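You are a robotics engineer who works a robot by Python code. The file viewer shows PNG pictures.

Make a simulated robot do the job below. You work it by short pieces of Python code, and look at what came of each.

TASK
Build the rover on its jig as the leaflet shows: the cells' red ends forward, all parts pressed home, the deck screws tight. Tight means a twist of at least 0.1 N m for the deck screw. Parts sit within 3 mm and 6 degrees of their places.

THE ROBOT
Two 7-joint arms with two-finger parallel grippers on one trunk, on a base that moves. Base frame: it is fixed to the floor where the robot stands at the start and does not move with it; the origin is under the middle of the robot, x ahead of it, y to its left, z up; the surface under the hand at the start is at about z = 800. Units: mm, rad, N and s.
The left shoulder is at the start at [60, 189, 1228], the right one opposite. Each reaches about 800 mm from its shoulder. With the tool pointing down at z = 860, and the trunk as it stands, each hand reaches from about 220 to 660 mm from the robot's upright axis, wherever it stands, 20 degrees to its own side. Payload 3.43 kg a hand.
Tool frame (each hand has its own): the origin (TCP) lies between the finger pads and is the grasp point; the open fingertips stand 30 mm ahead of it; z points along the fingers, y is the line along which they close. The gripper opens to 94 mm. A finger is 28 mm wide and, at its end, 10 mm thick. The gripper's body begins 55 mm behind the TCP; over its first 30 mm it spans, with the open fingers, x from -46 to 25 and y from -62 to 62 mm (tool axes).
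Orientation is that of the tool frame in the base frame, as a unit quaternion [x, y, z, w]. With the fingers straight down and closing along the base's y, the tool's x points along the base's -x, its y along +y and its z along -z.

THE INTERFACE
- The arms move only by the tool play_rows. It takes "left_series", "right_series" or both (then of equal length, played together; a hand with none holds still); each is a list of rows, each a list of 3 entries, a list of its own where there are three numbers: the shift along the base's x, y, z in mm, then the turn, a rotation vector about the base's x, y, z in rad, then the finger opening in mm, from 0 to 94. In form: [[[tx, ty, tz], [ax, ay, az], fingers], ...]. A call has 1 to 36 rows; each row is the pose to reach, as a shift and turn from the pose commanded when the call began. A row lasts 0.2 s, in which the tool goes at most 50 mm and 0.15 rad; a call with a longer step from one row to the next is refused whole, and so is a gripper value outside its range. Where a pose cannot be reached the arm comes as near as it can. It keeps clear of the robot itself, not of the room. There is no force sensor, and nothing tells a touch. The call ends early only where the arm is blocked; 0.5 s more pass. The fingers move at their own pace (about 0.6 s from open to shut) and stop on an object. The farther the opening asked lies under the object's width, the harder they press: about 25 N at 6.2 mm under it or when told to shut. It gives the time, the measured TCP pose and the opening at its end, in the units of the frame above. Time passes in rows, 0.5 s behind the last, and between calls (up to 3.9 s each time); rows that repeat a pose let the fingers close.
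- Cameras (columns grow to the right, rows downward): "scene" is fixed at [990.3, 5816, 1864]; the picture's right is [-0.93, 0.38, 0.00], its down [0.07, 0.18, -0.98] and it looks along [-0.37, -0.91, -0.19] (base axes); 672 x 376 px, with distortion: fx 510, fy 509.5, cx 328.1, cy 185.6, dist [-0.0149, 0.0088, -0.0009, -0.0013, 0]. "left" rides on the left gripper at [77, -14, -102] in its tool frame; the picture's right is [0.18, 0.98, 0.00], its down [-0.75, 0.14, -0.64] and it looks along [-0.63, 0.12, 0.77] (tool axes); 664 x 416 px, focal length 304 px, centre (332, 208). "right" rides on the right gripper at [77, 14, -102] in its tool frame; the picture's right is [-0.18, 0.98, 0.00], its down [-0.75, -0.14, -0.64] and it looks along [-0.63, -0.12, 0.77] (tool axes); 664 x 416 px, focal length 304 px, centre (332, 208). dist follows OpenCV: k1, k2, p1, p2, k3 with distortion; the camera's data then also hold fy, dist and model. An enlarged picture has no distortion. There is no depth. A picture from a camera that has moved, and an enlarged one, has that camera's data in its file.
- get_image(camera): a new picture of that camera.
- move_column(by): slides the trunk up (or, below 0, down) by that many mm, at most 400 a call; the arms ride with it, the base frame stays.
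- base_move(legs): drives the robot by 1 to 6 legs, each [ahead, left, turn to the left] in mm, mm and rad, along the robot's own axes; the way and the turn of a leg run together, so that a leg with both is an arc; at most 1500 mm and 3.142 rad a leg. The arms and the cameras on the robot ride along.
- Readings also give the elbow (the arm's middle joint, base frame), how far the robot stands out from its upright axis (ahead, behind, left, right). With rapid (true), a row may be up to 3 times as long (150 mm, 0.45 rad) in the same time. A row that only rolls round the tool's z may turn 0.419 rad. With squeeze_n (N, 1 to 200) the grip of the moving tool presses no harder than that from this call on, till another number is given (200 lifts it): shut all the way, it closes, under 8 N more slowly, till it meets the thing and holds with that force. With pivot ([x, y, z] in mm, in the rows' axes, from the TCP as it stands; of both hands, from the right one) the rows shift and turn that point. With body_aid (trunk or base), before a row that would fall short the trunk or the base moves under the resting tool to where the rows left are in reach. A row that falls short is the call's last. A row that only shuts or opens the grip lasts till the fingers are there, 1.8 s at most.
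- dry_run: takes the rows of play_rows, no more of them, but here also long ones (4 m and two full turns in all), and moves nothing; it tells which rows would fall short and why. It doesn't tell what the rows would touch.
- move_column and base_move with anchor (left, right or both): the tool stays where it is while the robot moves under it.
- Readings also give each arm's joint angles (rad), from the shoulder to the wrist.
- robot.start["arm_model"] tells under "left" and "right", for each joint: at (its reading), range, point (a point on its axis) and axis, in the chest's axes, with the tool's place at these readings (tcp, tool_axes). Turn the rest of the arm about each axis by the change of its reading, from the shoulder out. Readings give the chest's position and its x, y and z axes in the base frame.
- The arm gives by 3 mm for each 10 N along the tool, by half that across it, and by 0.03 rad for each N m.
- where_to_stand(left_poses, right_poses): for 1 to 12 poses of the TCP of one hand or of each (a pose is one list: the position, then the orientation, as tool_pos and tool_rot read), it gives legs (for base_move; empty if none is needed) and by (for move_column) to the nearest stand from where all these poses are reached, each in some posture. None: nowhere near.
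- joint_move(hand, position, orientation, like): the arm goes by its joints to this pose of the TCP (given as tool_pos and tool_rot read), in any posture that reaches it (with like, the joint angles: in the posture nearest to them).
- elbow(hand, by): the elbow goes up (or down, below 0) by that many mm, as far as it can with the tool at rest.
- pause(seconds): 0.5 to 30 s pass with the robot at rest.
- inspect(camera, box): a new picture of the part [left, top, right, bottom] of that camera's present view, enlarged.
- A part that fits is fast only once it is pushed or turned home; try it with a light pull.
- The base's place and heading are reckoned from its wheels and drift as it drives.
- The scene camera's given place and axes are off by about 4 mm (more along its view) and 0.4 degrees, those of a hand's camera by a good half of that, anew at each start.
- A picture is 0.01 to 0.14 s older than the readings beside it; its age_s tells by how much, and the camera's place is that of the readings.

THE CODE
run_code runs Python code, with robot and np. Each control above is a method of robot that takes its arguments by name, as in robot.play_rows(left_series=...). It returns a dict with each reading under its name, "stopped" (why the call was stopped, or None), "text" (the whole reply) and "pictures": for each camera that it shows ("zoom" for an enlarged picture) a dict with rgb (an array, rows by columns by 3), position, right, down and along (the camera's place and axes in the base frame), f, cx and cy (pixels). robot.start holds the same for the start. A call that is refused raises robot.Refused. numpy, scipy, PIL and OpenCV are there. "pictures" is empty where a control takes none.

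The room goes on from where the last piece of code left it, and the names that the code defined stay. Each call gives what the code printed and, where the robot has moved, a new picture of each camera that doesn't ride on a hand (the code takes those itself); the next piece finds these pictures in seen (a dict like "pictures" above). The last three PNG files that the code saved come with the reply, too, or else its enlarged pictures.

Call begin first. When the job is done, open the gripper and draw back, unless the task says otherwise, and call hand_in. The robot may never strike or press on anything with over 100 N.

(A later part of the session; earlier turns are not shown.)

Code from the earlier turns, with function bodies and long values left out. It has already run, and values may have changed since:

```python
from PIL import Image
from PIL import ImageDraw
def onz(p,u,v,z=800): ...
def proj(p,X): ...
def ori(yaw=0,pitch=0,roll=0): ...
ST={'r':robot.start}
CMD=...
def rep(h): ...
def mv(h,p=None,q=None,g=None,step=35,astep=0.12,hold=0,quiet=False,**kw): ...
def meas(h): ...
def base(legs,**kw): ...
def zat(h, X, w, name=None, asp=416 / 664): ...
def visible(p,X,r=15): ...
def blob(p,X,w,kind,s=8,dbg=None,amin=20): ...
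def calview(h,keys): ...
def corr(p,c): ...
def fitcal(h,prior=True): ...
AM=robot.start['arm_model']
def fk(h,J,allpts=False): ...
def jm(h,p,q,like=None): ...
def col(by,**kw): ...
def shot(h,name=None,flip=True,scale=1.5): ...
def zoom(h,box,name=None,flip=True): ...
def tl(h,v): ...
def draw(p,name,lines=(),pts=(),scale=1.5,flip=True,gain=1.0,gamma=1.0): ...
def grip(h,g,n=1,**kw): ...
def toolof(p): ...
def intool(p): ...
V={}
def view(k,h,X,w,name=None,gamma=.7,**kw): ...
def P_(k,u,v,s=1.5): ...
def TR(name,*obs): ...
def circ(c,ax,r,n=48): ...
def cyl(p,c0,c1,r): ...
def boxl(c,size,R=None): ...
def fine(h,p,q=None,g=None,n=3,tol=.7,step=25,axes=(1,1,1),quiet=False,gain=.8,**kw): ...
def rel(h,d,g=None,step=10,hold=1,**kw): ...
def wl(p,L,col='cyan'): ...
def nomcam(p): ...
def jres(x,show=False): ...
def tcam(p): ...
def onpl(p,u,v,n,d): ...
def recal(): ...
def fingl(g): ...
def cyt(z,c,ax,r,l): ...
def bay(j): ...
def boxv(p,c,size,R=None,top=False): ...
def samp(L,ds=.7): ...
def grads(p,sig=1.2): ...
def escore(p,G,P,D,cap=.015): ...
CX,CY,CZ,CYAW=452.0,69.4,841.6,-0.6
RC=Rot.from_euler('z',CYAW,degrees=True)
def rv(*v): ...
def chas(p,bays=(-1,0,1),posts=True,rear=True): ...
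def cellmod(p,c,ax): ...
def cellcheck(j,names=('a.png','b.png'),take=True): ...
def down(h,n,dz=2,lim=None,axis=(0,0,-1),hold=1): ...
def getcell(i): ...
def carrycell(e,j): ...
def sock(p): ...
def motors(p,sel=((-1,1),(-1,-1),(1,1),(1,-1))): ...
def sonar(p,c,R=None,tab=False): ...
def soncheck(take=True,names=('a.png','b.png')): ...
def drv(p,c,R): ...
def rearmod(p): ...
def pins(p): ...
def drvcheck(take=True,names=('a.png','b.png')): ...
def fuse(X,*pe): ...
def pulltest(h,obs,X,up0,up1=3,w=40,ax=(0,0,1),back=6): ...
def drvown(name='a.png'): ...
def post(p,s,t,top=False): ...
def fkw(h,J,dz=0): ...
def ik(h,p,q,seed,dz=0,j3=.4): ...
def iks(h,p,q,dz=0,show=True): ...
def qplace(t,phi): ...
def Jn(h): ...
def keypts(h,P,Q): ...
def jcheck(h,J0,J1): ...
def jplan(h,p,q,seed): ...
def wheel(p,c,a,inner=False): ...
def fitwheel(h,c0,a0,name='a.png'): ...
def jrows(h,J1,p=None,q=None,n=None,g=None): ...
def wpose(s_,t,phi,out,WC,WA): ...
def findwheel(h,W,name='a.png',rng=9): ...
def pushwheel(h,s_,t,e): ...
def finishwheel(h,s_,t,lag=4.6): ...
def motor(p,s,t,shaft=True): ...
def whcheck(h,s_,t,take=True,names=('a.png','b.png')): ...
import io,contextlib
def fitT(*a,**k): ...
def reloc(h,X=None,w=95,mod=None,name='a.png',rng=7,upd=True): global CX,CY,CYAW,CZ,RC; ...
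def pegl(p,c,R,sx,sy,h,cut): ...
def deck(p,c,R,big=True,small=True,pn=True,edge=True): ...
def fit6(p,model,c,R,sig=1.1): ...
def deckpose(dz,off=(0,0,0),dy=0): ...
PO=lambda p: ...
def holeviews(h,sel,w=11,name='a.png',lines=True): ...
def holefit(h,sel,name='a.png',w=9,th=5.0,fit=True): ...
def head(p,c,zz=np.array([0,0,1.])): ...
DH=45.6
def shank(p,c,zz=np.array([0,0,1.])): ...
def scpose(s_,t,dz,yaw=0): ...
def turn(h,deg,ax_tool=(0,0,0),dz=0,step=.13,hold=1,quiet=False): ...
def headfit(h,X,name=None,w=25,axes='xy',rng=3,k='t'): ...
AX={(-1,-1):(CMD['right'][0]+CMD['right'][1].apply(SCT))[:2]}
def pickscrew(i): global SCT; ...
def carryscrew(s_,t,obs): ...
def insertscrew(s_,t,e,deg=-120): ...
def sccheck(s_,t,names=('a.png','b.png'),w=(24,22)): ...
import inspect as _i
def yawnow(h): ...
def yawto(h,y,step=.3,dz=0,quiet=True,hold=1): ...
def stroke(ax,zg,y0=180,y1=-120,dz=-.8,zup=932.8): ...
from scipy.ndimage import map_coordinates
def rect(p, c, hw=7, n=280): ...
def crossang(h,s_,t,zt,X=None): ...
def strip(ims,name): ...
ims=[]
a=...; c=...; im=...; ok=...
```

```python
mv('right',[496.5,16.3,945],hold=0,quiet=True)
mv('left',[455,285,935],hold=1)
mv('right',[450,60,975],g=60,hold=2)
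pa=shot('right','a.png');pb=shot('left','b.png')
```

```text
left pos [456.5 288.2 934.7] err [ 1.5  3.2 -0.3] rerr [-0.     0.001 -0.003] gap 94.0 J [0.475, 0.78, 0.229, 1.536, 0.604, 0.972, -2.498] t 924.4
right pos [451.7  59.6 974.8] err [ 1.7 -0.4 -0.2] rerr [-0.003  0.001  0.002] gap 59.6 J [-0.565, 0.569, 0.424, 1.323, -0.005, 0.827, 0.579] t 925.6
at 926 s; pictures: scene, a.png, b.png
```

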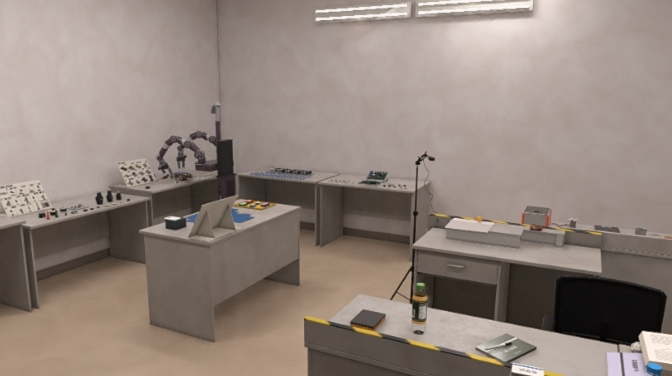

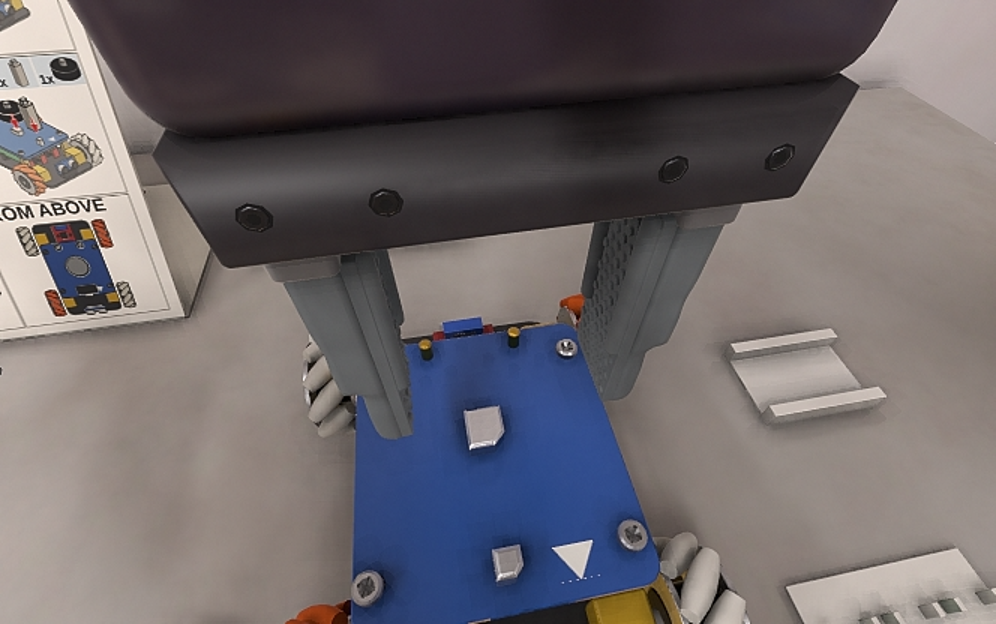

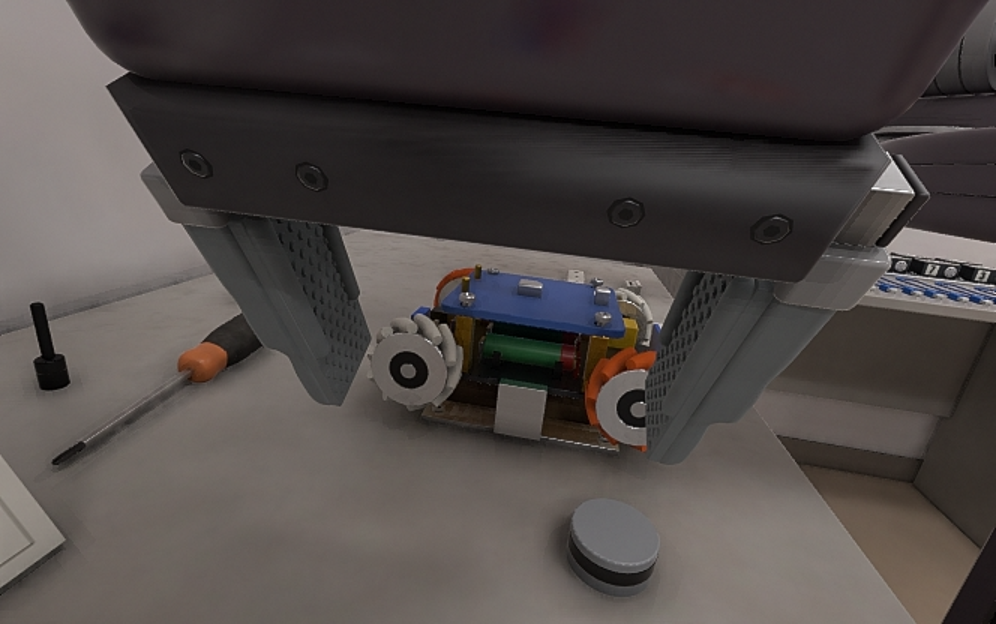

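```python
dmod=lambda p:deck(p,rv(0,0,DH),RC)[4:]
reloc('right',rv(-8,0,DH),105,dmod,rng=4)
for s_,t in((-1,1),(-1,-1),(1,-1)):
    z,c=headfit('right',rv(45*s_,49*t,DH+(4 if s_>0 else 7.2)),None,w=20,rng=4);print(s_,t,c.round(1),rv(45*s_,49*t,DH).round(1))
```

```text
fit [ 1.01 -2.83  0.  ] yaw 0.0 score 0.77
fit [-0.05  0.17  0.  ] yaw 0.5 score 0.81
454.4611329620516 65.36901478792407 -0.6399999999999999
-1 1 [409.1 116.1 894.4] [410.  114.9 887.2]
-1 -1 [408.   17.7 894.4] [408.9  16.9 887.2]
1 -1 [498.1  16.8 891.2] [498.9  15.9 887.2]
at 926 s; pictures: a.png
```

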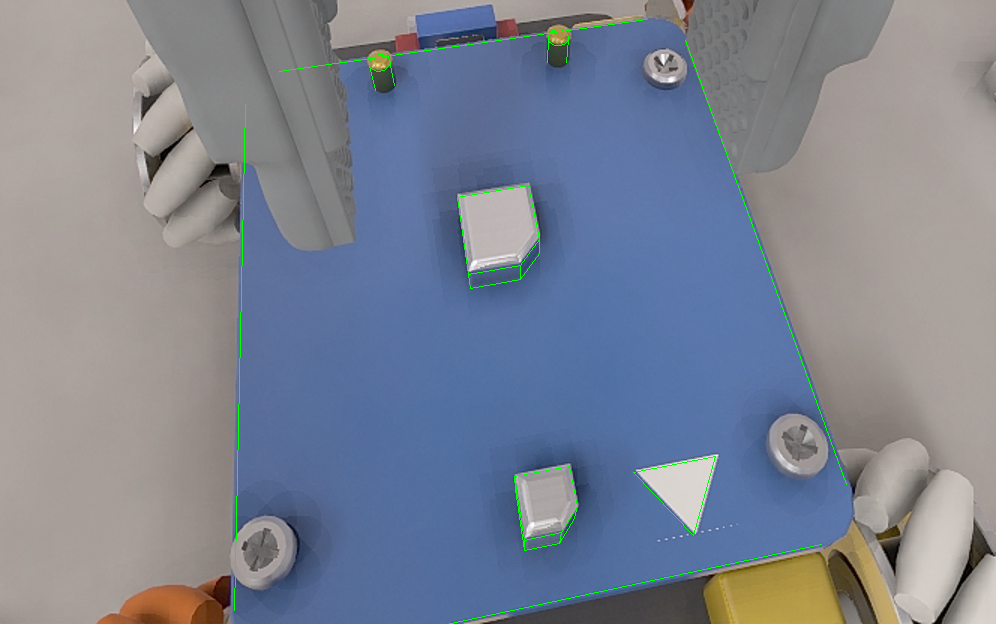

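```python
SP={(-1,1):np.array([409.1,116.1]),(-1,-1):np.array([408.0,17.7]),(1,-1):np.array([498.1,16.8]),(1,1):np.array([499.2,115.2])}
def centre(k,zt,zup=932):
    c0=np.r_[SP[k],CZ+DH+zt]
    mv('right',[c0[0]-.7,c0[1]-.7,zup+14],g=15,quiet=True);mv('right',[c0[0]-.7,c0[1]-.7,zup],step=7,hold=2,quiet=True)
    a,c,im=crossang('right',*k,zt,X=c0);P,Q=toolof(V['x']);e=c-(P+Q.apply([0,0,P[2]-c[2]]))
    print('head',c.round(1),'tool',P.round(1),'e',e.round(1),'ang',a)
    SP[k]=c[:2];AX[k]=tuple(CMD['right'][0][:2]+.6*e[:2]);print(AX[k]);return im
k=(-1,1);ims=[centre(k,7.2)]
for zg,dz,zt in((919.8,-.8,6.4),(919.2,-.6,5.6)):
    ok=stroke(AX[k],zg,dz=dz,zup=932)
    if not ok:break
    yawto('right',0)
    a,c,im=crossang('right',*k,zt,X=np.r_[SP[k],CZ+DH+zt]);ims.append(im);print(a,c.round(1))
strip(ims,'a.png')
z1=view('b','left',np.r_[SP[k],CZ+DH+4],25,'c.png')
```

```text
head [409.7 116.7 894.4] tool [409.3 116.5 932.6] e [ 0.5  0.4 -0. ] ang 72
(np.float64(408.6795296822074), np.float64(115.62511984898819))
right pos [410.6 115.9 920.4] err [1.9 0.3 0.6] rerr [-0.004  0.005 -0.   ] gap 15.6 J [-0.714, 0.67, 0.463, 1.286, 0.002, 0.724, -2.419] t 931.8
right pos [410.  117.2 921.3] err [1.3 1.6 1.5] rerr [-0.    -0.004 -0.   ] gap 9.6 J [-0.717, 0.661, 0.469, 1.297, -0.002, 0.709, -2.414] t 932.7
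right pos [409.5 117.3 920.8] err [0.8 1.7 1.3] rerr [-0.005  0.004  0.001] gap 9.7 J [-0.716, 0.672, 0.464, 1.286, 0.002, 0.724, -0.674] t 935.7
right pos [407.8 117.2 919.9] err [-0.9  1.6  0.6] rerr [-0.003  0.005 -0.003] gap 9.6 J [-0.717, 0.67, 0.466, 1.288, -0.002, 0.721, 1.077] t 938.6
right pos [409.2 116.6 920.9] err [0.5 1.  1.9] rerr [0.006 0.005 0.002] gap 9.7 J [-0.712, 0.667, 0.469, 1.292, 0.012, 0.714, 2.806] t 941.5
50 [410.  117.1 893.6]
right pos [410.1 116.6 919.3] err [1.5 1.  0.1] rerr [-0.001  0.002 -0.003] gap 14.7 J [-0.716, 0.67, 0.466, 1.288, 0.0, 0.717, -2.414] t 948.6
right pos [410.  117.  919.4] err [1.4 1.3 0.2] rerr [-0.003  0.003  0.004] gap 10.0 J [-0.716, 0.674, 0.464, 1.286, 0.0, 0.721, -2.423] t 949.5
right pos [409.3 116.  919.7] err [0.6 0.4 0.7] rerr [-0.003 -0.001  0.003] gap 10.0 J [-0.717, 0.667, 0.469, 1.293, -0.003, 0.71, -0.672] t 952.5
right pos [407.3 115.9 919.1] err [-1.4  0.3  0.3] rerr [-0.003  0.005 -0.005] gap 10.0 J [-0.717, 0.674, 0.466, 1.285, 0.003, 0.719, 1.077] t 955.8
right pos [409.2 116.9 918.9] err [0.5 1.3 0.3] rerr [ 0.007  0.007 -0.   ] gap 10.0 J [-0.712, 0.67, 0.468, 1.288, 0.012, 0.714, 2.806] t 958.7
12 [409.8 116.5 892.8]
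at 962 s; pictures: scene, a.png, c.png
```

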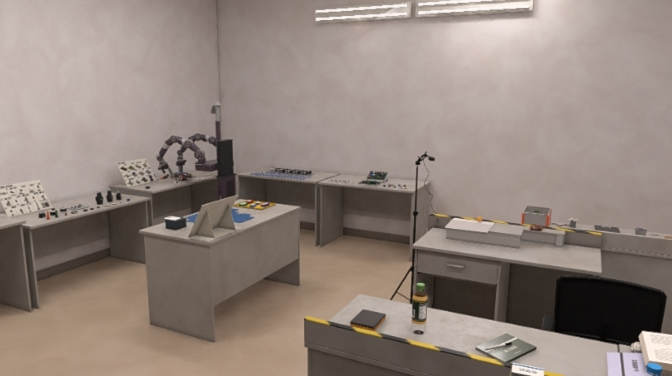

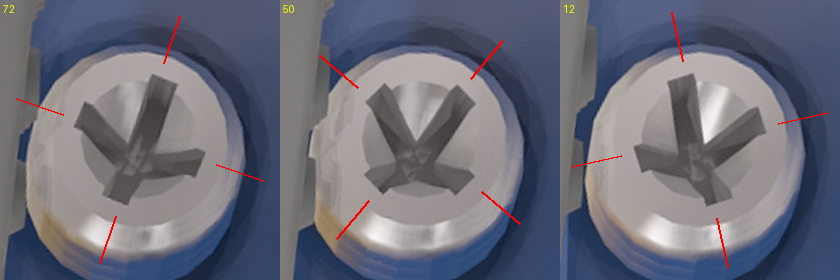

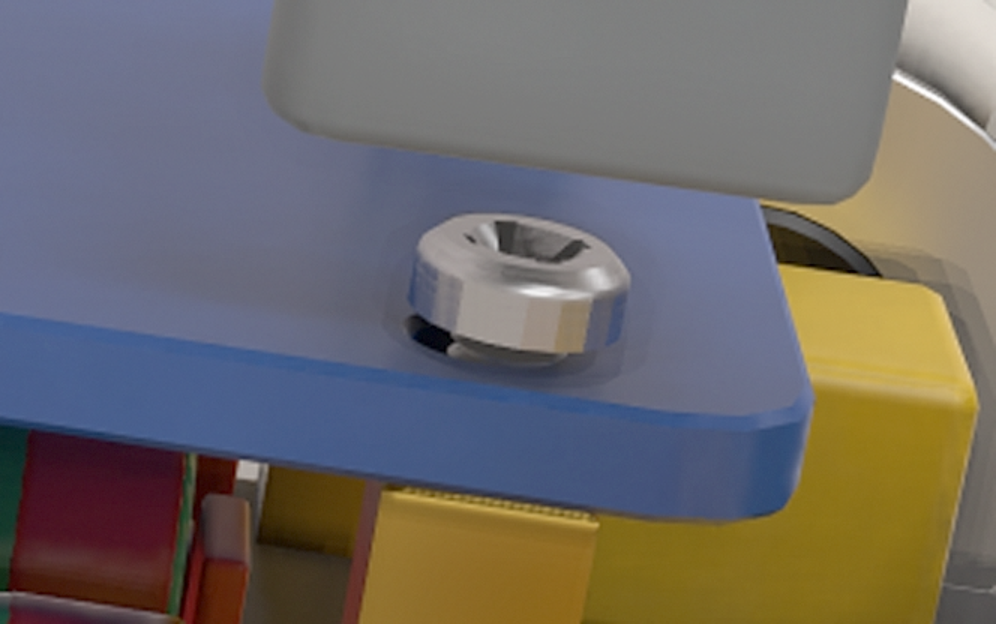

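```python
def strokes(k,seq,ims,y0=180,y1=-120):
    for zg,dz,zt in seq:
        with contextlib.redirect_stdout(io.StringIO()) as s: ok=stroke(AX[k],zg,y0,y1,dz=dz,zup=932)
        print('\n'.join(l[6:l.find(' J ')] if ' J ' in l else l for l in s.getvalue().splitlines()))
        if not ok:return False
        yawto('right',0)
        a,c,im=crossang('right',*k,zt,X=np.r_[SP[k],CZ+DH+zt]);ims.append(im);print('ang',a,c.round(1))
    return True
ims=ims[-1:]
strokes(k,((918.7,-.4,4.8),(918.3,-.2,4.0),(918.3,-.2,4.0)),ims)
strip(ims,'a.png')
z1=view('b','left',np.r_[SP[k],CZ+DH+4],25,'c.png')
```

```text
pos [411.8 116.4 919.1] err [3.2 0.8 0.4] rerr [-0.002  0.004  0.002] gap 14.9
pos [409.5 116.1 919.5] err [0.8 0.5 0.8] rerr [-0.001  0.002  0.002] gap 9.5
pos [407.9 116.5 918. ] err [-0.8  0.9 -0.6] rerr [-0.003  0.004 -0.003] gap 9.5
pos [408.  116.6 918.6] err [-0.7  1.   0.2] rerr [-0.001  0.004 -0.001] gap 9.5
pos [408.8 117.1 918.7] err [0.1 1.5 0.4] rerr [ 0.002  0.003 -0.002] gap 9.5
ang 84 [410.3 116.3 892. ]
pos [409.7 116.1 917.9] err [ 1.   0.5 -0.4] rerr [ 0.004  0.006 -0.   ] gap 14.6
pos [409.5 116.  918. ] err [ 0.8  0.4 -0.3] rerr [ 0.001  0.007 -0.   ] gap 9.5
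pos [408.9 116.5 918. ] err [ 0.2  0.9 -0.2] rerr [ 0.004  0.003 -0.001] gap 9.5
pos [409.1 118.  919.1] err [0.4 2.3 0.9] rerr [-0.003  0.005  0.002] gap 9.5
pos [409.5 116.8 918.2] err [0.8 1.2 0.1] rerr [ 0.005  0.006 -0.006] gap 9.5
ang 53 [411.4 115.1 891.2]
pos [410.  116.7 918.8] err [1.3 1.1 0.5] rerr [-0.003  0.003 -0.003] gap 14.7
pos [410.1 116.9 918.9] err [1.4 1.3 0.6] rerr [-0.003  0.003 -0.003] gap 9.6
pos [409.7 117.2 919.1] err [1.  1.5 0.9] rerr [-0.007  0.003 -0.003] gap 9.6
pos [409.2 117.8 918.6] err [0.5 2.2 0.4] rerr [ 0.004 -0.001  0.002] gap 10.0
pos [409.3 116.8 919.2] err [0.6 1.2 1.1] rerr [ 0.001  0.002 -0.   ] gap 10.0
ang 67 [410.8 117.  891.2]
at 1014 s; pictures: scene, a.png, c.png
```

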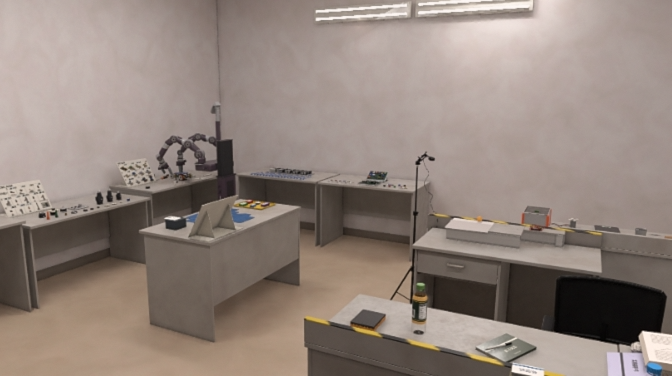

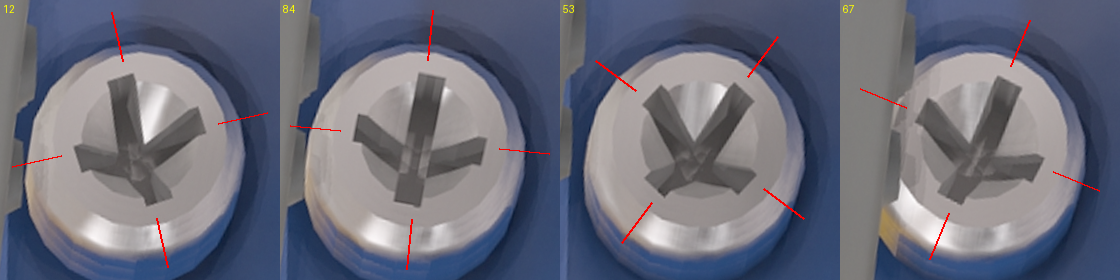

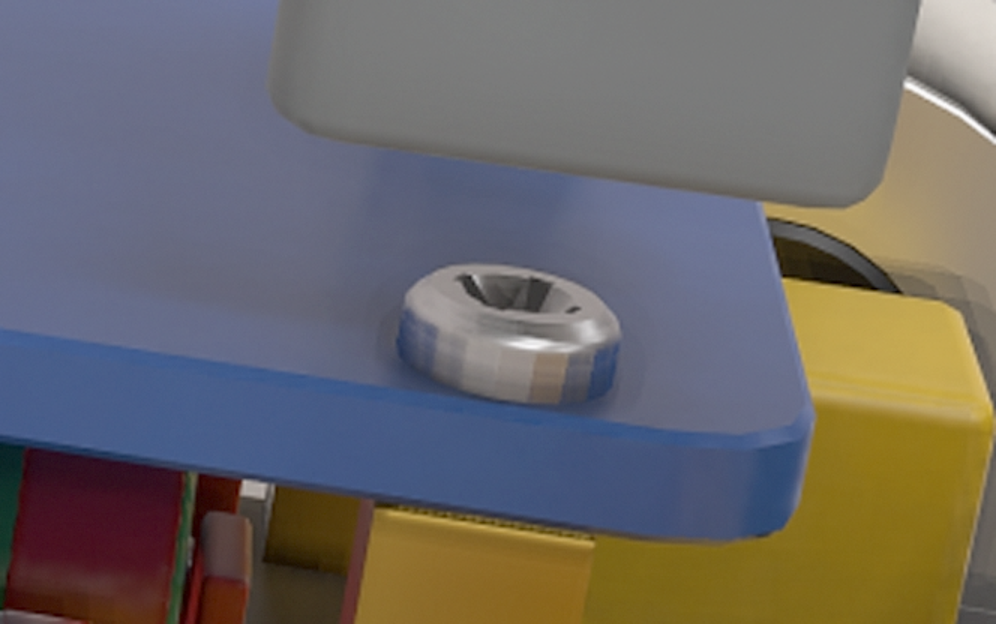

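```python
SEQ=((919.8,-.8,6.4),(919.2,-.6,5.6),(918.7,-.4,4.8),(918.3,-.2,4.0),(918.3,-.2,4.0))
mv('right',CMD['right'][0]+[0,0,15],quiet=True)
k=(-1,-1);ims=[centre(k,7.2)]
strokes(k,SEQ,ims)
strip(ims,'a.png')
z1=view('b','left',np.r_[SP[k],CZ+DH+4],25,'c.png')
```

```text
head [407.8  19.2 894.4] tool [407.8  19.  932.9] e [-0.1  0.3 -0. ] ang 58
(np.float64(407.2590005599918), np.float64(17.17742155337727))
pos [408.4  17.1 919.2] err [ 1.1 -0.1 -0.6] rerr [-0.001  0.006 -0.   ] gap 15.0
pos [408.5  17.8 919.3] err [ 1.2  0.6 -0.5] rerr [-0.002  0.004 -0.   ] gap 9.7
pos [407.7  17.8 920.2] err [0.4 0.7 0.7] rerr [ 0.001 -0.003  0.001] gap 9.7
pos [407.4  18.3 920. ] err [0.2 1.2 0.7] rerr [-0.003  0.003 -0.003] gap 9.7
pos [408.   18.9 919.2] err [0.8 1.7 0.2] rerr [ 0.002  0.003 -0.   ] gap 9.7
ang 20 [411.2  17.4 893.6]
pos [409.4  19.4 920.1] err [2.2 2.2 0.9] rerr [ 0.     0.004 -0.   ] gap 14.8
pos [409.4  19.  919.9] err [2.1 1.8 0.7] rerr [-0.001  0.006 -0.   ] gap 9.7
pos [408.3  17.4 918.5] err [ 1.1  0.2 -0.5] rerr [0.002 0.004 0.003] gap 9.6
pos [408.3  17.7 918.2] err [ 1.1  0.5 -0.6] rerr [-0.001  0.004  0.002] gap 9.6
pos [408.5  18.7 919.3] err [1.2 1.6 0.7] rerr [-0.005  0.006 -0.   ] gap 9.6
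ang 86 [410.   18.  892.8]
pos [407.8  16.9 918.9] err [ 0.5 -0.2  0.2] rerr [-0.003 -0.003  0.002] gap 14.5
pos [407.7  17.1 918.5] err [ 0.5 -0.  -0.2] rerr [-0.005 -0.002  0.002] gap 9.7
pos [408.3  18.  918.6] err [1.  0.8 0. ] rerr [ 0.001 -0.003  0.001] gap 9.7
pos [408.4  18.  918.3] err [ 1.2  0.8 -0.1] rerr [-0.001  0.006  0.002] gap 9.7
pos [407.8  18.4 918.7] err [0.5 1.2 0.4] rerr [ 0.002  0.006 -0.002] gap 9.7
ang 53 [409.4  16.4 892. ]
pos [408.7  17.5 918.7] err [1.4 0.3 0.4] rerr [ 0.001  0.007 -0.003] gap 14.5
pos [408.7  17.3 918.6] err [1.4 0.2 0.3] rerr [ 0.005  0.002 -0.   ] gap 9.8
pos [408.3  18.5 918.2] err [ 1.1  1.3 -0. ] rerr [-0.002  0.005  0.001] gap 9.8
pos [408.1  18.5 918.2] err [0.9 1.3 0. ] rerr [-0.     0.002 -0.003] gap 9.8
pos [408.7  19.  918.3] err [1.5 1.9 0.2] rerr [0.004 0.005 0.002] gap 9.8
ang 15 [410.7  17.4 891.2]
pos [408.2  17.2 918.4] err [0.9 0.1 0.1] rerr [0.    0.004 0.002] gap 14.8
pos [408.3  17.3 918.6] err [1.  0.1 0.3] rerr [0.    0.004 0.002] gap 9.5
pos [408.6  17.3 918.5] err [1.3 0.2 0.3] rerr [ 0.003  0.001 -0.001] gap 9.5
pos [408.2  17.5 918.5] err [0.9 0.3 0.3] rerr [-0.005  0.003 -0.003] gap 9.1
pos [408.3  17.4 918.5] err [1.1 0.2 0.4] rerr [-0.001  0.008  0.002] gap 9.2
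ang 42 [408.7  19.  891.2]
at 1104 s; pictures: scene, a.png, c.png
```

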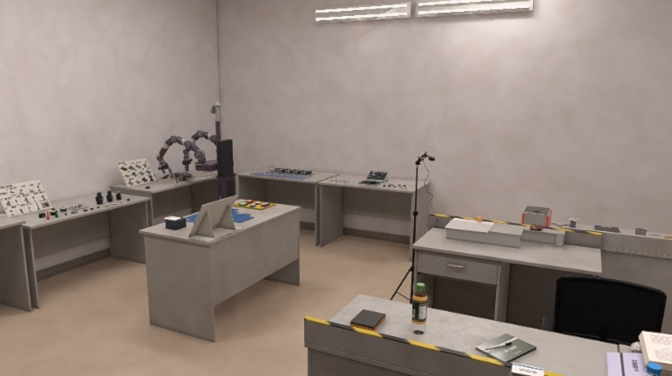

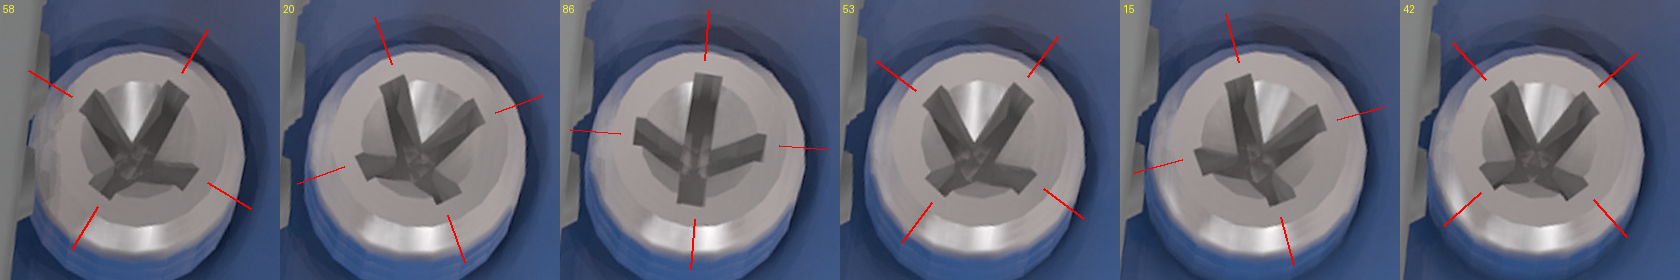

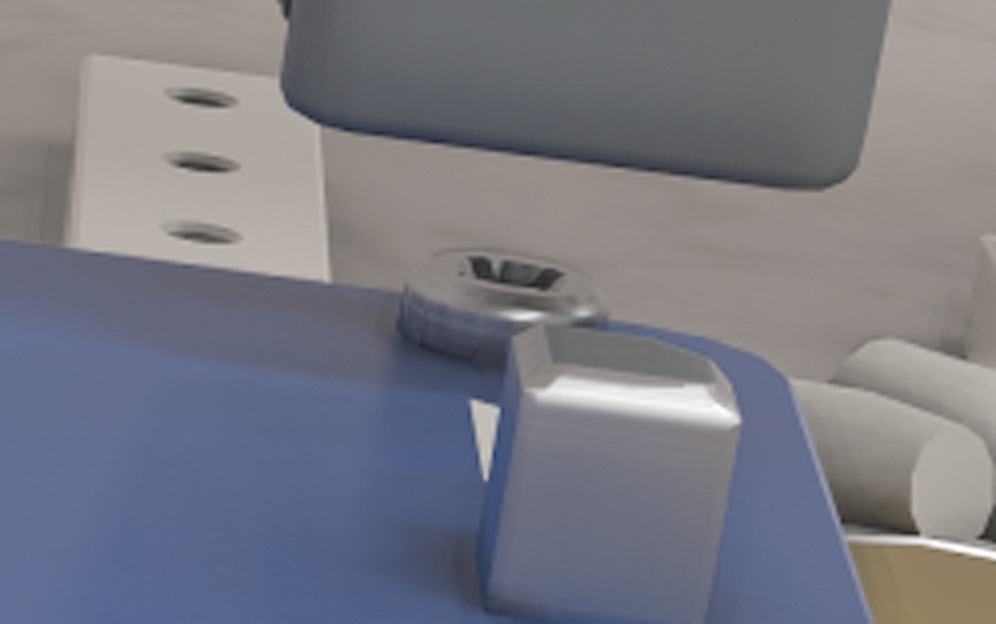

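```python
mv('right',CMD['right'][0]+[0,0,15],quiet=True)
k=(1,1);ims=[centre(k,7.2)]
strokes(k,SEQ[:1],ims)
strip(ims,'a.png')
z1=view('b','left',np.r_[SP[k],CZ+DH+4],25,'c.png');rep('right')
```

```text
head [499.5 116.2 894.4] tool [500.2 116.2 931.9] e [-0.7  0.2 -0. ] ang 66
(np.float64(498.07608873898204), np.float64(114.62074666700074))
pos [498.9 113.4 919.1] err [ 0.8 -1.2 -0.7] rerr [-0.003  0.003 -0.007] gap 15.0
pos [500.7 115.4 920. ] err [2.7 0.7 0.2] rerr [-0.001  0.002 -0.   ] gap 9.7
pos [497.6 115.2 919. ] err [-0.5  0.6 -0.5] rerr [ 0.001 -0.003 -0.007] gap 9.6
pos [498.4 117.2 918.9] err [ 0.3  2.6 -0.4] rerr [-0.002  0.001 -0.003] gap 9.6
pos [500.5 115.5 917.7] err [ 2.4  0.9 -1.3] rerr [ 0.004  0.009 -0.002] gap 9.6
ang 48 [500.3 115.3 893.6]
right pos [499.8 115.5 931.1] err [ 1.7  0.9 -0.9] rerr [-0.007  0.001  0.003] gap 14.6 J [-0.604, 0.953, 0.244, 0.984, -0.007, 0.962, 0.614] t 1124.4
at 1124 s; pictures: scene, a.png, c.png
```

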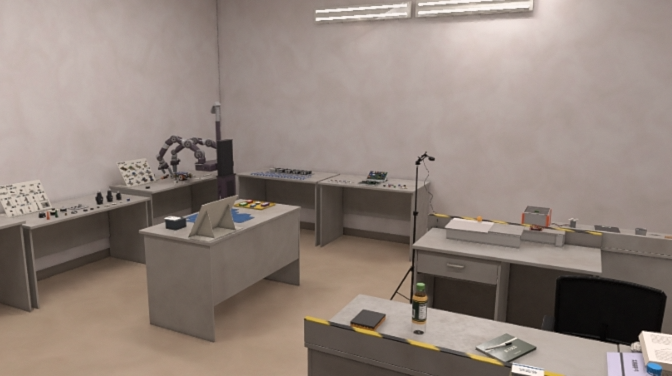

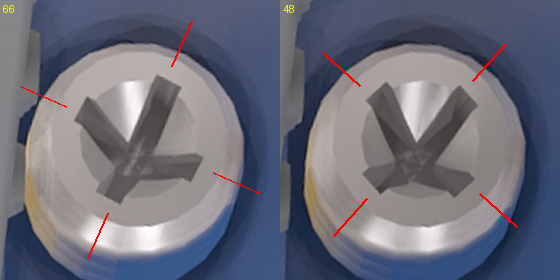

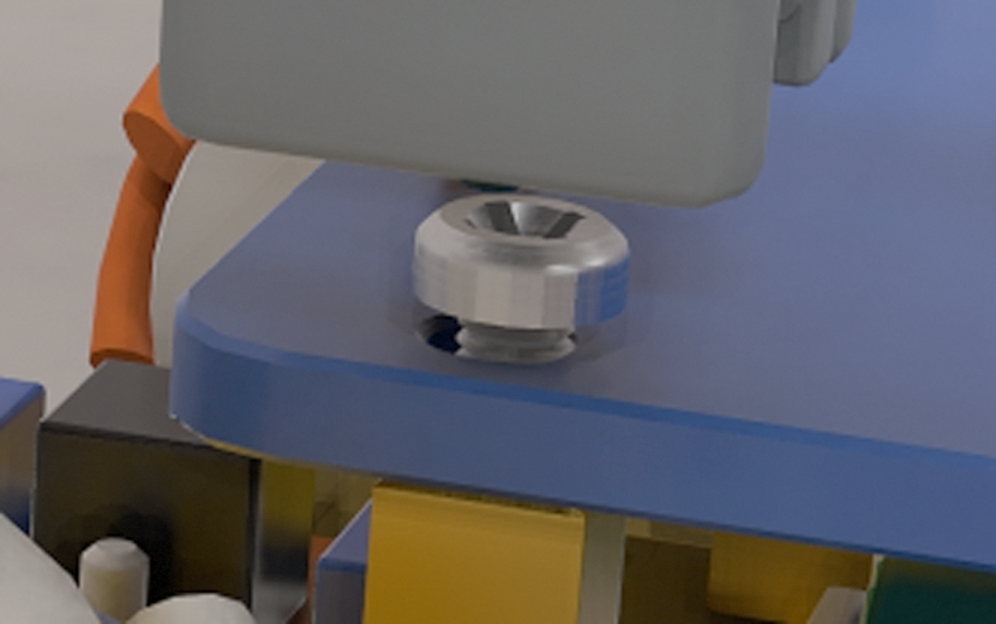

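```python
strokes(k,[(a+.3,b,c) for a,b,c in SEQ[1:]],ims)
strip(ims,'a.png')
z1=view('b','left',np.r_[SP[k],CZ+DH+4],25,'c.png');rep('right')
```

```text
pos [501.6 114.6 918.8] err [ 3.5  0.  -0.7] rerr [ 0.004  0.006 -0.003] gap 14.8
pos [501.2 114.7 918.8] err [ 3.1  0.1 -0.7] rerr [ 0.004  0.006 -0.003] gap 9.6
pos [499.  114.5 918.4] err [ 0.9 -0.1 -0.9] rerr [ 0.003  0.001 -0.001] gap 9.6
pos [497.9 116.4 917.8] err [-0.2  1.8 -1.3] rerr [-0.001  0.006  0.   ] gap 9.6
pos [500.2 115.4 918.5] err [ 2.2  0.8 -0.4] rerr [-0.     0.01   0.002] gap 9.6
ang 12 [501.7 114.8 892.8]
pos [499.5 113.4 917.1] err [ 1.4 -1.3 -1.9] rerr [ 0.006  0.001 -0.003] gap 14.8
pos [500.  113.3 917.2] err [ 1.9 -1.3 -1.8] rerr [ 0.007  0.003 -0.003] gap 9.3
pos [499.  113.3 917.1] err [ 1.  -1.4 -1.8] rerr [-0.002  0.001  0.001] gap 9.3
pos [498.9 117.  917.7] err [ 0.8  2.4 -1. ] rerr [-0.008  0.008 -0.003] gap 9.4
pos [500.1 114.5 918.2] err [ 2.  -0.2 -0.4] rerr [0.007 0.007 0.002] gap 9.3
ang 84 [501.  114.2 892. ]
pos [499.5 115.6 917. ] err [ 1.4  1.  -1.6] rerr [-0.002  0.004 -0.003] gap 14.7
pos [499.3 115.1 917.1] err [ 1.3  0.5 -1.5] rerr [ 0.001  0.003 -0.003] gap 9.7
pos [499.  115.5 917.8] err [ 0.9  0.8 -0.7] rerr [-0.001 -0.002 -0.003] gap 9.7
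pos [498.8 116.  917.8] err [ 0.7  1.4 -0.7] rerr [-0.003  0.005 -0.001] gap 9.7
pos [499.7 115.5 917.6] err [ 1.6  0.9 -0.8] rerr [ 0.001  0.004 -0.002] gap 9.7
ang 53 [501.  114.4 891.2]
pos [501.7 114.  919.7] err [ 3.6 -0.6  1.1] rerr [ 0.004  0.002 -0.003] gap 14.6
pos [501.9 114.4 919.3] err [ 3.8 -0.3  0.7] rerr [ 0.001  0.003 -0.003] gap 9.8
pos [500.3 113.  917.4] err [ 2.2 -1.6 -1.1] rerr [ 0.005 -0.004 -0.001] gap 9.8
pos [500.1 115.1 918.6] err [2.  0.5 0.1] rerr [-0.002  0.001 -0.005] gap 9.7
pos [499.9 115.6 918.6] err [1.8 1.  0.2] rerr [ 0.003  0.008 -0.   ] gap 9.7
ang 58 [500.2 114.8 891.2]
right pos [500.3 113.5 931.9] err [ 2.2 -1.1 -0.1] rerr [-0.005 -0.004  0.002] gap 14.6 J [-0.602, 0.932, 0.281, 0.969, -0.007, 0.956, 0.613] t 1193.2
at 1193 s; pictures: scene, a.png, c.png
```

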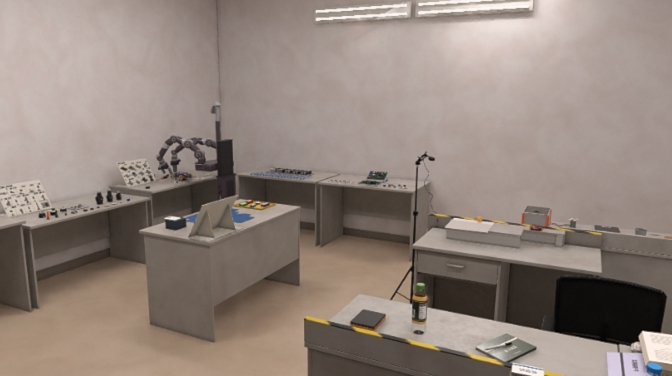

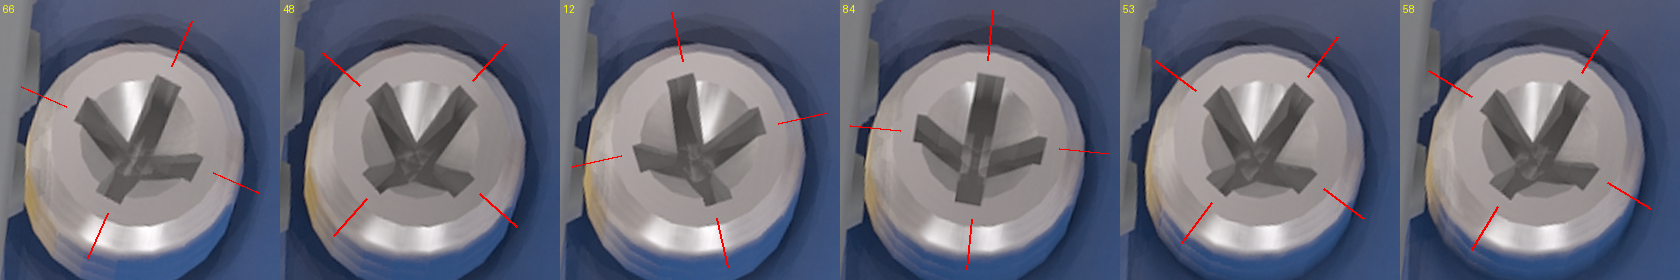

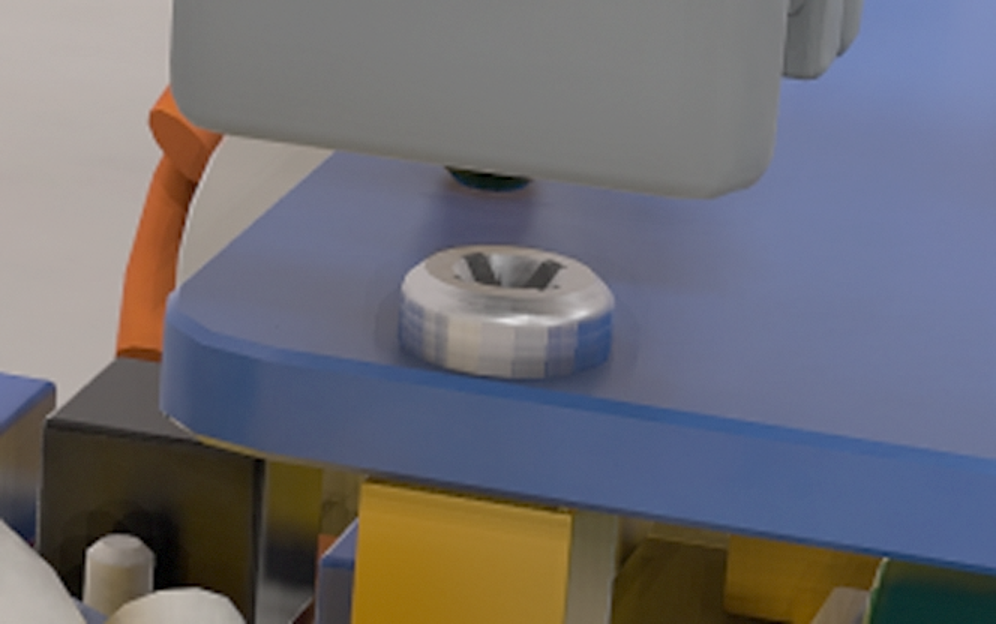

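```python
CA={(1,-1):50,(-1,1):67,(-1,-1):42,(1,1):58}
mv('right',[480,80,950],quiet=True)
mv('right',[500,40,1000],ori(0,18),g=94,hold=2)
pa=shot('right','a.png')
print(ST['r']['text'][:1500])
```

```text
right pos [502.5  39.7 998.5] err [ 2.5 -0.3 -1.5] rerr [-0.003 -0.    -0.003] gap 94.0 J [-0.543, 0.452, 0.489, 1.386, -0.316, 0.565, 0.801] t 1195.4
clock: 1195.4
left_tool_pos: [518.3, -149.9, 935.6]
left_tool_rot: [0.899, 0.341, -0.257, 0.098]
left_finger_gap: 94.0
left_joint angles: [0.475, 0.78, 0.229, 1.536, 0.604, 0.97, -2.498]
left_elbow: [427.0, -14.5, 1313.4]
right_tool_pos: [362.7, -350.1, 998.5]
right_tool_rot: [0.407, 0.9, -0.066, 0.142]
right_finger_gap: 94.0
right_joint angles: [-0.543, 0.452, 0.489, 1.386, -0.316, 0.565, 0.801]
right_elbow: [108.7, -235.4, 1358.3]
right joints allow a turn about the tool's z of: [2.094, -3.84]
trunk travel left (down, up): [-719.0, 271.0]
robot x, y, heading: [0.5, -1.4, -0.835]
stands out: [527.0, 244.0, 455.0, 277.0]
chest position: [1.8, -3.1, 1146.8]
chest axes: [[0.6694, -0.7429, -0.0019], [0.7429, 0.6694, -0.0012], [0.0022, -0.0006, 1.0]]
at 1195 s; pictures: scene, a.png
```

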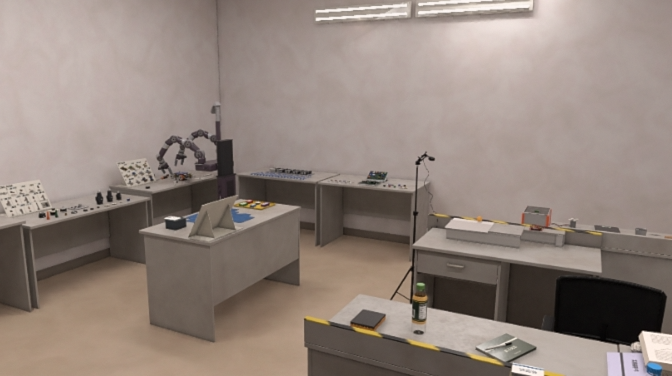

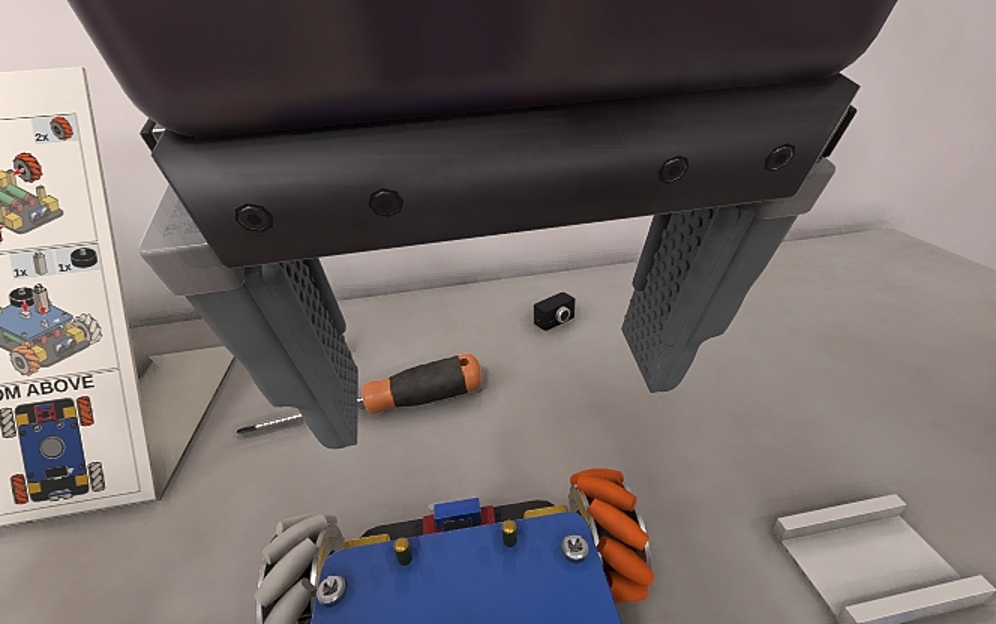

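```python
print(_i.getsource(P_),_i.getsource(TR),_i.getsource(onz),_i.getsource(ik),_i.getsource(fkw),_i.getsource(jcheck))
mv('right',[500,95,1000],ori(0,18),g=94,hold=2)
z=view('a','right',[680,115,815],125,'a.png')
mv('left',[455,270,960],ori(-45,32),hold=2)
z=view('b','left',[680,125,815],130,'b.png')
```

```text
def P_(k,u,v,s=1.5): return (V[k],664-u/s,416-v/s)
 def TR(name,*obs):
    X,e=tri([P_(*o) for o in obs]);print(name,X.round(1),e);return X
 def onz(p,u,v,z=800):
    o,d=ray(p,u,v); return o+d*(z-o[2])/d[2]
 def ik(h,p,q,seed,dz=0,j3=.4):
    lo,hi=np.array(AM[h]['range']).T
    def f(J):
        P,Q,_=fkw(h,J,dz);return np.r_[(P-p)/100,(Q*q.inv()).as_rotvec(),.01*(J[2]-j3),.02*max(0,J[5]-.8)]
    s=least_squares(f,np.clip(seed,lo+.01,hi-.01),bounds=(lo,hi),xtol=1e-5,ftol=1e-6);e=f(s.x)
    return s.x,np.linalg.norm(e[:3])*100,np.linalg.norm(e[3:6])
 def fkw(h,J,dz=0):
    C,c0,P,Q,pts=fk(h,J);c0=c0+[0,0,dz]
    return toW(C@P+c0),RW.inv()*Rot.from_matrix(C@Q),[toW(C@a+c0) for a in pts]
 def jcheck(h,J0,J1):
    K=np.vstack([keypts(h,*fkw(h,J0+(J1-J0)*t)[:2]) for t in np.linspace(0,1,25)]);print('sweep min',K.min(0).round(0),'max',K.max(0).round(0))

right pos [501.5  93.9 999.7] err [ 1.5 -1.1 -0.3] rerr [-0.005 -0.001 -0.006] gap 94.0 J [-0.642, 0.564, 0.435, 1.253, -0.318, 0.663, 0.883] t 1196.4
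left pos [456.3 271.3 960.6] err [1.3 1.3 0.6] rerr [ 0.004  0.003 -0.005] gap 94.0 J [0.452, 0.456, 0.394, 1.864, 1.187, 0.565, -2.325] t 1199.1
at 1199 s; pictures: scene, a.png, b.png
```

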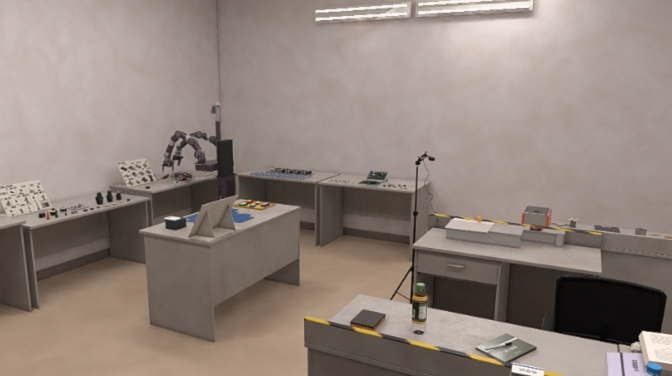

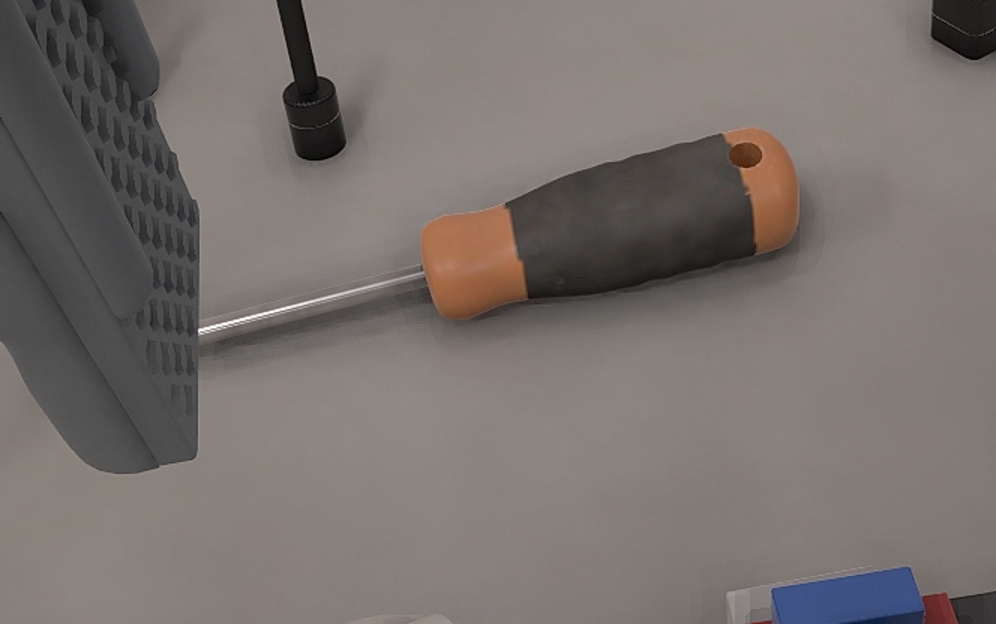

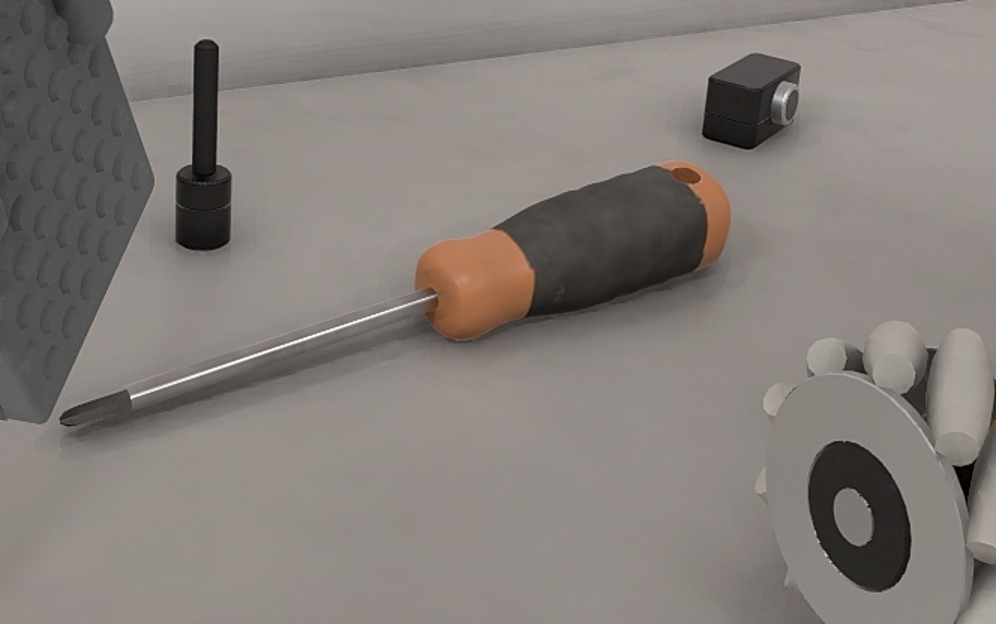

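```python
hole=TR('hole',('a',745,155),('b',685,175))
junc=TR('junc',('a',426,274),('b',435,297))
print('tip',[onz(*P_('b',62,420),z).round(1) for z in(802,806,810,814)])
print('butt',onz(*P_('a',798,188),816).round(1))
for u,v in((620,158),(645,281),(505,203),(527,298),(445,213),(462,319),(735,128),(760,254)):print(onz(*P_('a',u,v),815).round(1))
print('ant',TR('ant',('a',309,88),('b',204,173)),onz(*P_('b',203,240),800))
z=view('c','left',onz(*P_('b',62,420),808)+[0,-8,0],20,'c.png')
```

```text
hole [705.6  44.1 831.4] [0.88, 0.88]
junc [700.8 132.  812. ] [1.15, 1.15]
tip [array([697.5, 233.1, 802. ]), array([691. , 235.3, 806. ]), array([684.5, 237.4, 810. ]), array([678.1, 239.6, 814. ])]
butt [708.5  29.2 816. ]
[735.6  74.7 815. ]
[682.5  76.7 815. ]
[723.4 109.1 815. ]
[683.5 107.2 815. ]
[723.1 125.8 815. ]
[679.7 124.1 815. ]
[741.5  39.5 815. ]
[685.6  45.6 815. ]
ant [783.9 162.2 821.4] [1.26, 1.26]
ant [783.867 162.244 821.37 ] [780.751 162.862 800.   ]
at 1199 s; pictures: c.png
```

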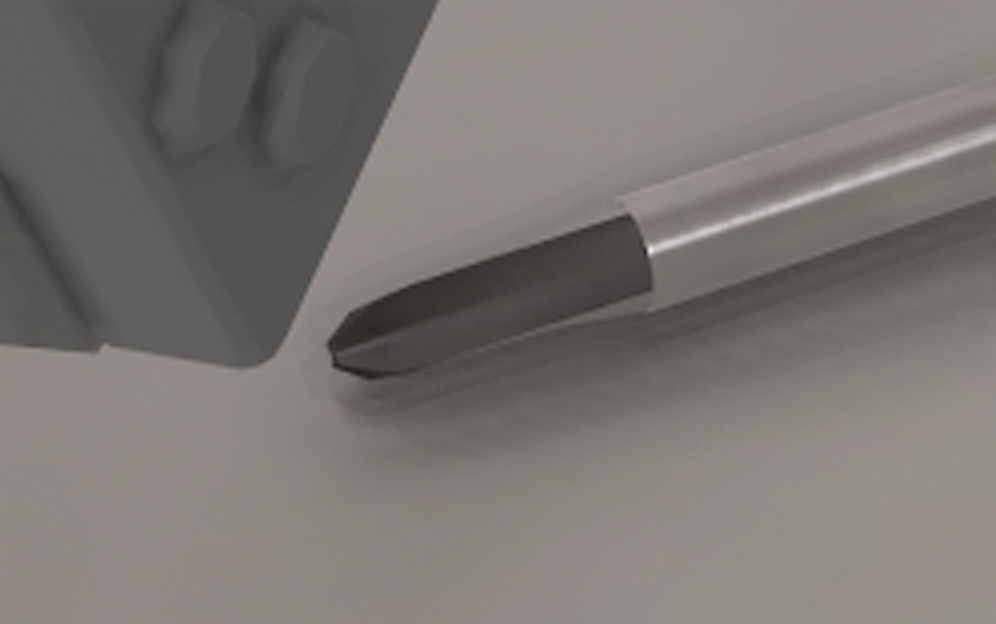

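```python
print(np.array(AM['right']['range']).round(2).tolist())
print('wrist-tcp',np.linalg.norm(fkw('right',Jn('right'))[2][5]-fkw('right',Jn('right'))[0]).round(0))
def workpose(tip,phi,al,side,L=170,z0=18):
    q=ori(phi,al) if side>0 else ori(phi+180,-al)
    return np.array(tip,float)+[0,0,L]-q.apply([0,0,z0]),q
for side,al in((-1,55),(1,45)):
  for bx,dz in((0,0),(0,120),(-80,60)):
    print('side',side,'al',al,'bx',bx,'dz',dz)
    for tip in((408,17,889),(500,115,889)):
      out=[]
      for phi in range(90,-50,-20):
        p,q=workpose(np.array(tip)-[bx,0,0],phi,al,side);best=None
        for s7 in(-2.5,0,2.5):
            J,e,er=ik('right',p,q,[-.4,.4,.4,1.6,0,.5,s7],dz)
            if e<1 and er<.01 and J[5]>0 and(best is None or abs(J[4])+abs(J[6])<abs(best[4])+abs(best[6])):best=J
        out.append(f'{phi}:'+('--' if best is None else '%.1f/%.1f/%.2f/%.1f'%tuple(best[3:])))
      print('  ',' '.join(out))
```

```text
[[-2.25, 2.25], [-0.31, 2.71], [-0.45, 1.66], [0.03, 2.57], [-2.86, 2.86], [-2.01, 0.96], [-3.0, 3.0]]
wrist-tcp 205.0
side -1 al 55 bx 0 dz 0
   90:-- 70:2.1/1.7/0.83/0.5 50:2.3/2.4/0.70/0.3 30:-- 10:2.3/-2.3/0.71/-0.3 -10:2.1/-1.7/0.84/-0.5 -30:--
   90:1.7/1.3/0.96/0.9 70:1.7/1.7/0.69/0.9 50:1.8/2.4/0.47/0.5 30:-- 10:1.8/-2.0/0.56/-0.7 -10:1.5/-1.4/0.82/-0.9 -30:--
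side -1 al 55 bx 0 dz 120
   90:2.0/1.5/0.96/0.2 70:2.1/2.0/0.94/0.0 50:2.0/2.5/0.96/0.0 30:-- 10:2.0/-2.5/0.96/0.0 -10:2.1/-2.0/0.94/-0.1 -30:2.1/-1.5/0.96/-0.2
   90:1.4/1.4/0.93/0.7 70:1.6/2.0/0.76/0.4 50:1.8/2.6/0.72/0.2 30:-- 10:1.7/-2.3/0.72/-0.3 -10:1.5/-1.7/0.82/-0.6 -30:--
side -1 al 55 bx -80 dz 60
   90:-- 70:1.8/1.7/0.84/0.5 50:2.0/2.3/0.75/0.3 30:1.4/2.9/0.38/0.2 10:2.1/-2.6/0.74/-0.2 -10:1.9/-1.9/0.79/-0.4 -30:1.7/-1.4/0.95/-0.6
   90:-- 70:1.3/1.5/0.73/1.0 50:1.5/2.2/0.48/0.6 30:0.6/-2.9/0.03/-0.3 10:1.5/-2.1/0.49/-0.6 -10:1.3/-1.5/0.74/-1.0 -30:--
side 1 al 45 bx 0 dz 0
   90:1.9/1.1/0.90/-2.3 70:2.1/1.5/0.66/-2.3 50:2.2/2.1/0.43/-2.5 30:-- 10:2.2/-2.0/0.44/2.5 -10:2.1/-1.4/0.67/2.3 -30:1.9/-1.1/0.92/2.3
   90:1.3/1.0/0.91/-1.9 70:1.6/1.3/0.59/-1.9 50:1.7/1.7/0.27/-2.0 30:1.7/-2.3/0.11/2.4 10:1.7/-1.4/0.41/1.9 -10:1.5/-1.1/0.74/1.9 -30:--
side 1 al 45 bx 0 dz 120
   90:1.9/1.4/0.79/-2.7 70:2.1/2.0/0.72/-2.9 50:2.0/2.5/0.65/-3.0 30:-- 10:2.0/-2.5/0.66/3.0 -10:2.1/-1.9/0.72/2.9 -30:1.9/-1.4/0.80/2.7
   90:1.3/1.2/0.80/-2.2 70:1.6/1.7/0.56/-2.4 50:1.7/2.5/0.43/-2.8 30:1.4/-2.9/0.31/3.0 10:1.7/-2.1/0.48/2.6 -10:1.5/-1.5/0.66/2.3 -30:1.2/-1.1/0.93/2.2
side 1 al 45 bx -80 dz 60
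   90:1.5/1.1/0.92/-2.3 70:1.8/1.5/0.68/-2.3 50:2.0/2.1/0.49/-2.6 30:1.7/2.9/0.30/-3.0 10:2.0/-2.4/0.44/2.8 -10:1.9/-1.7/0.58/2.4 -30:1.6/-1.2/0.81/2.3
   90:-- 70:1.2/1.2/0.65/-1.8 50:1.4/1.5/0.32/-1.9 30:-- 10:1.4/-1.5/0.33/1.9 -10:1.2/-1.1/0.66/1.8 -30:--
at 1199 s; pictures: none, as the robot has not moved
```

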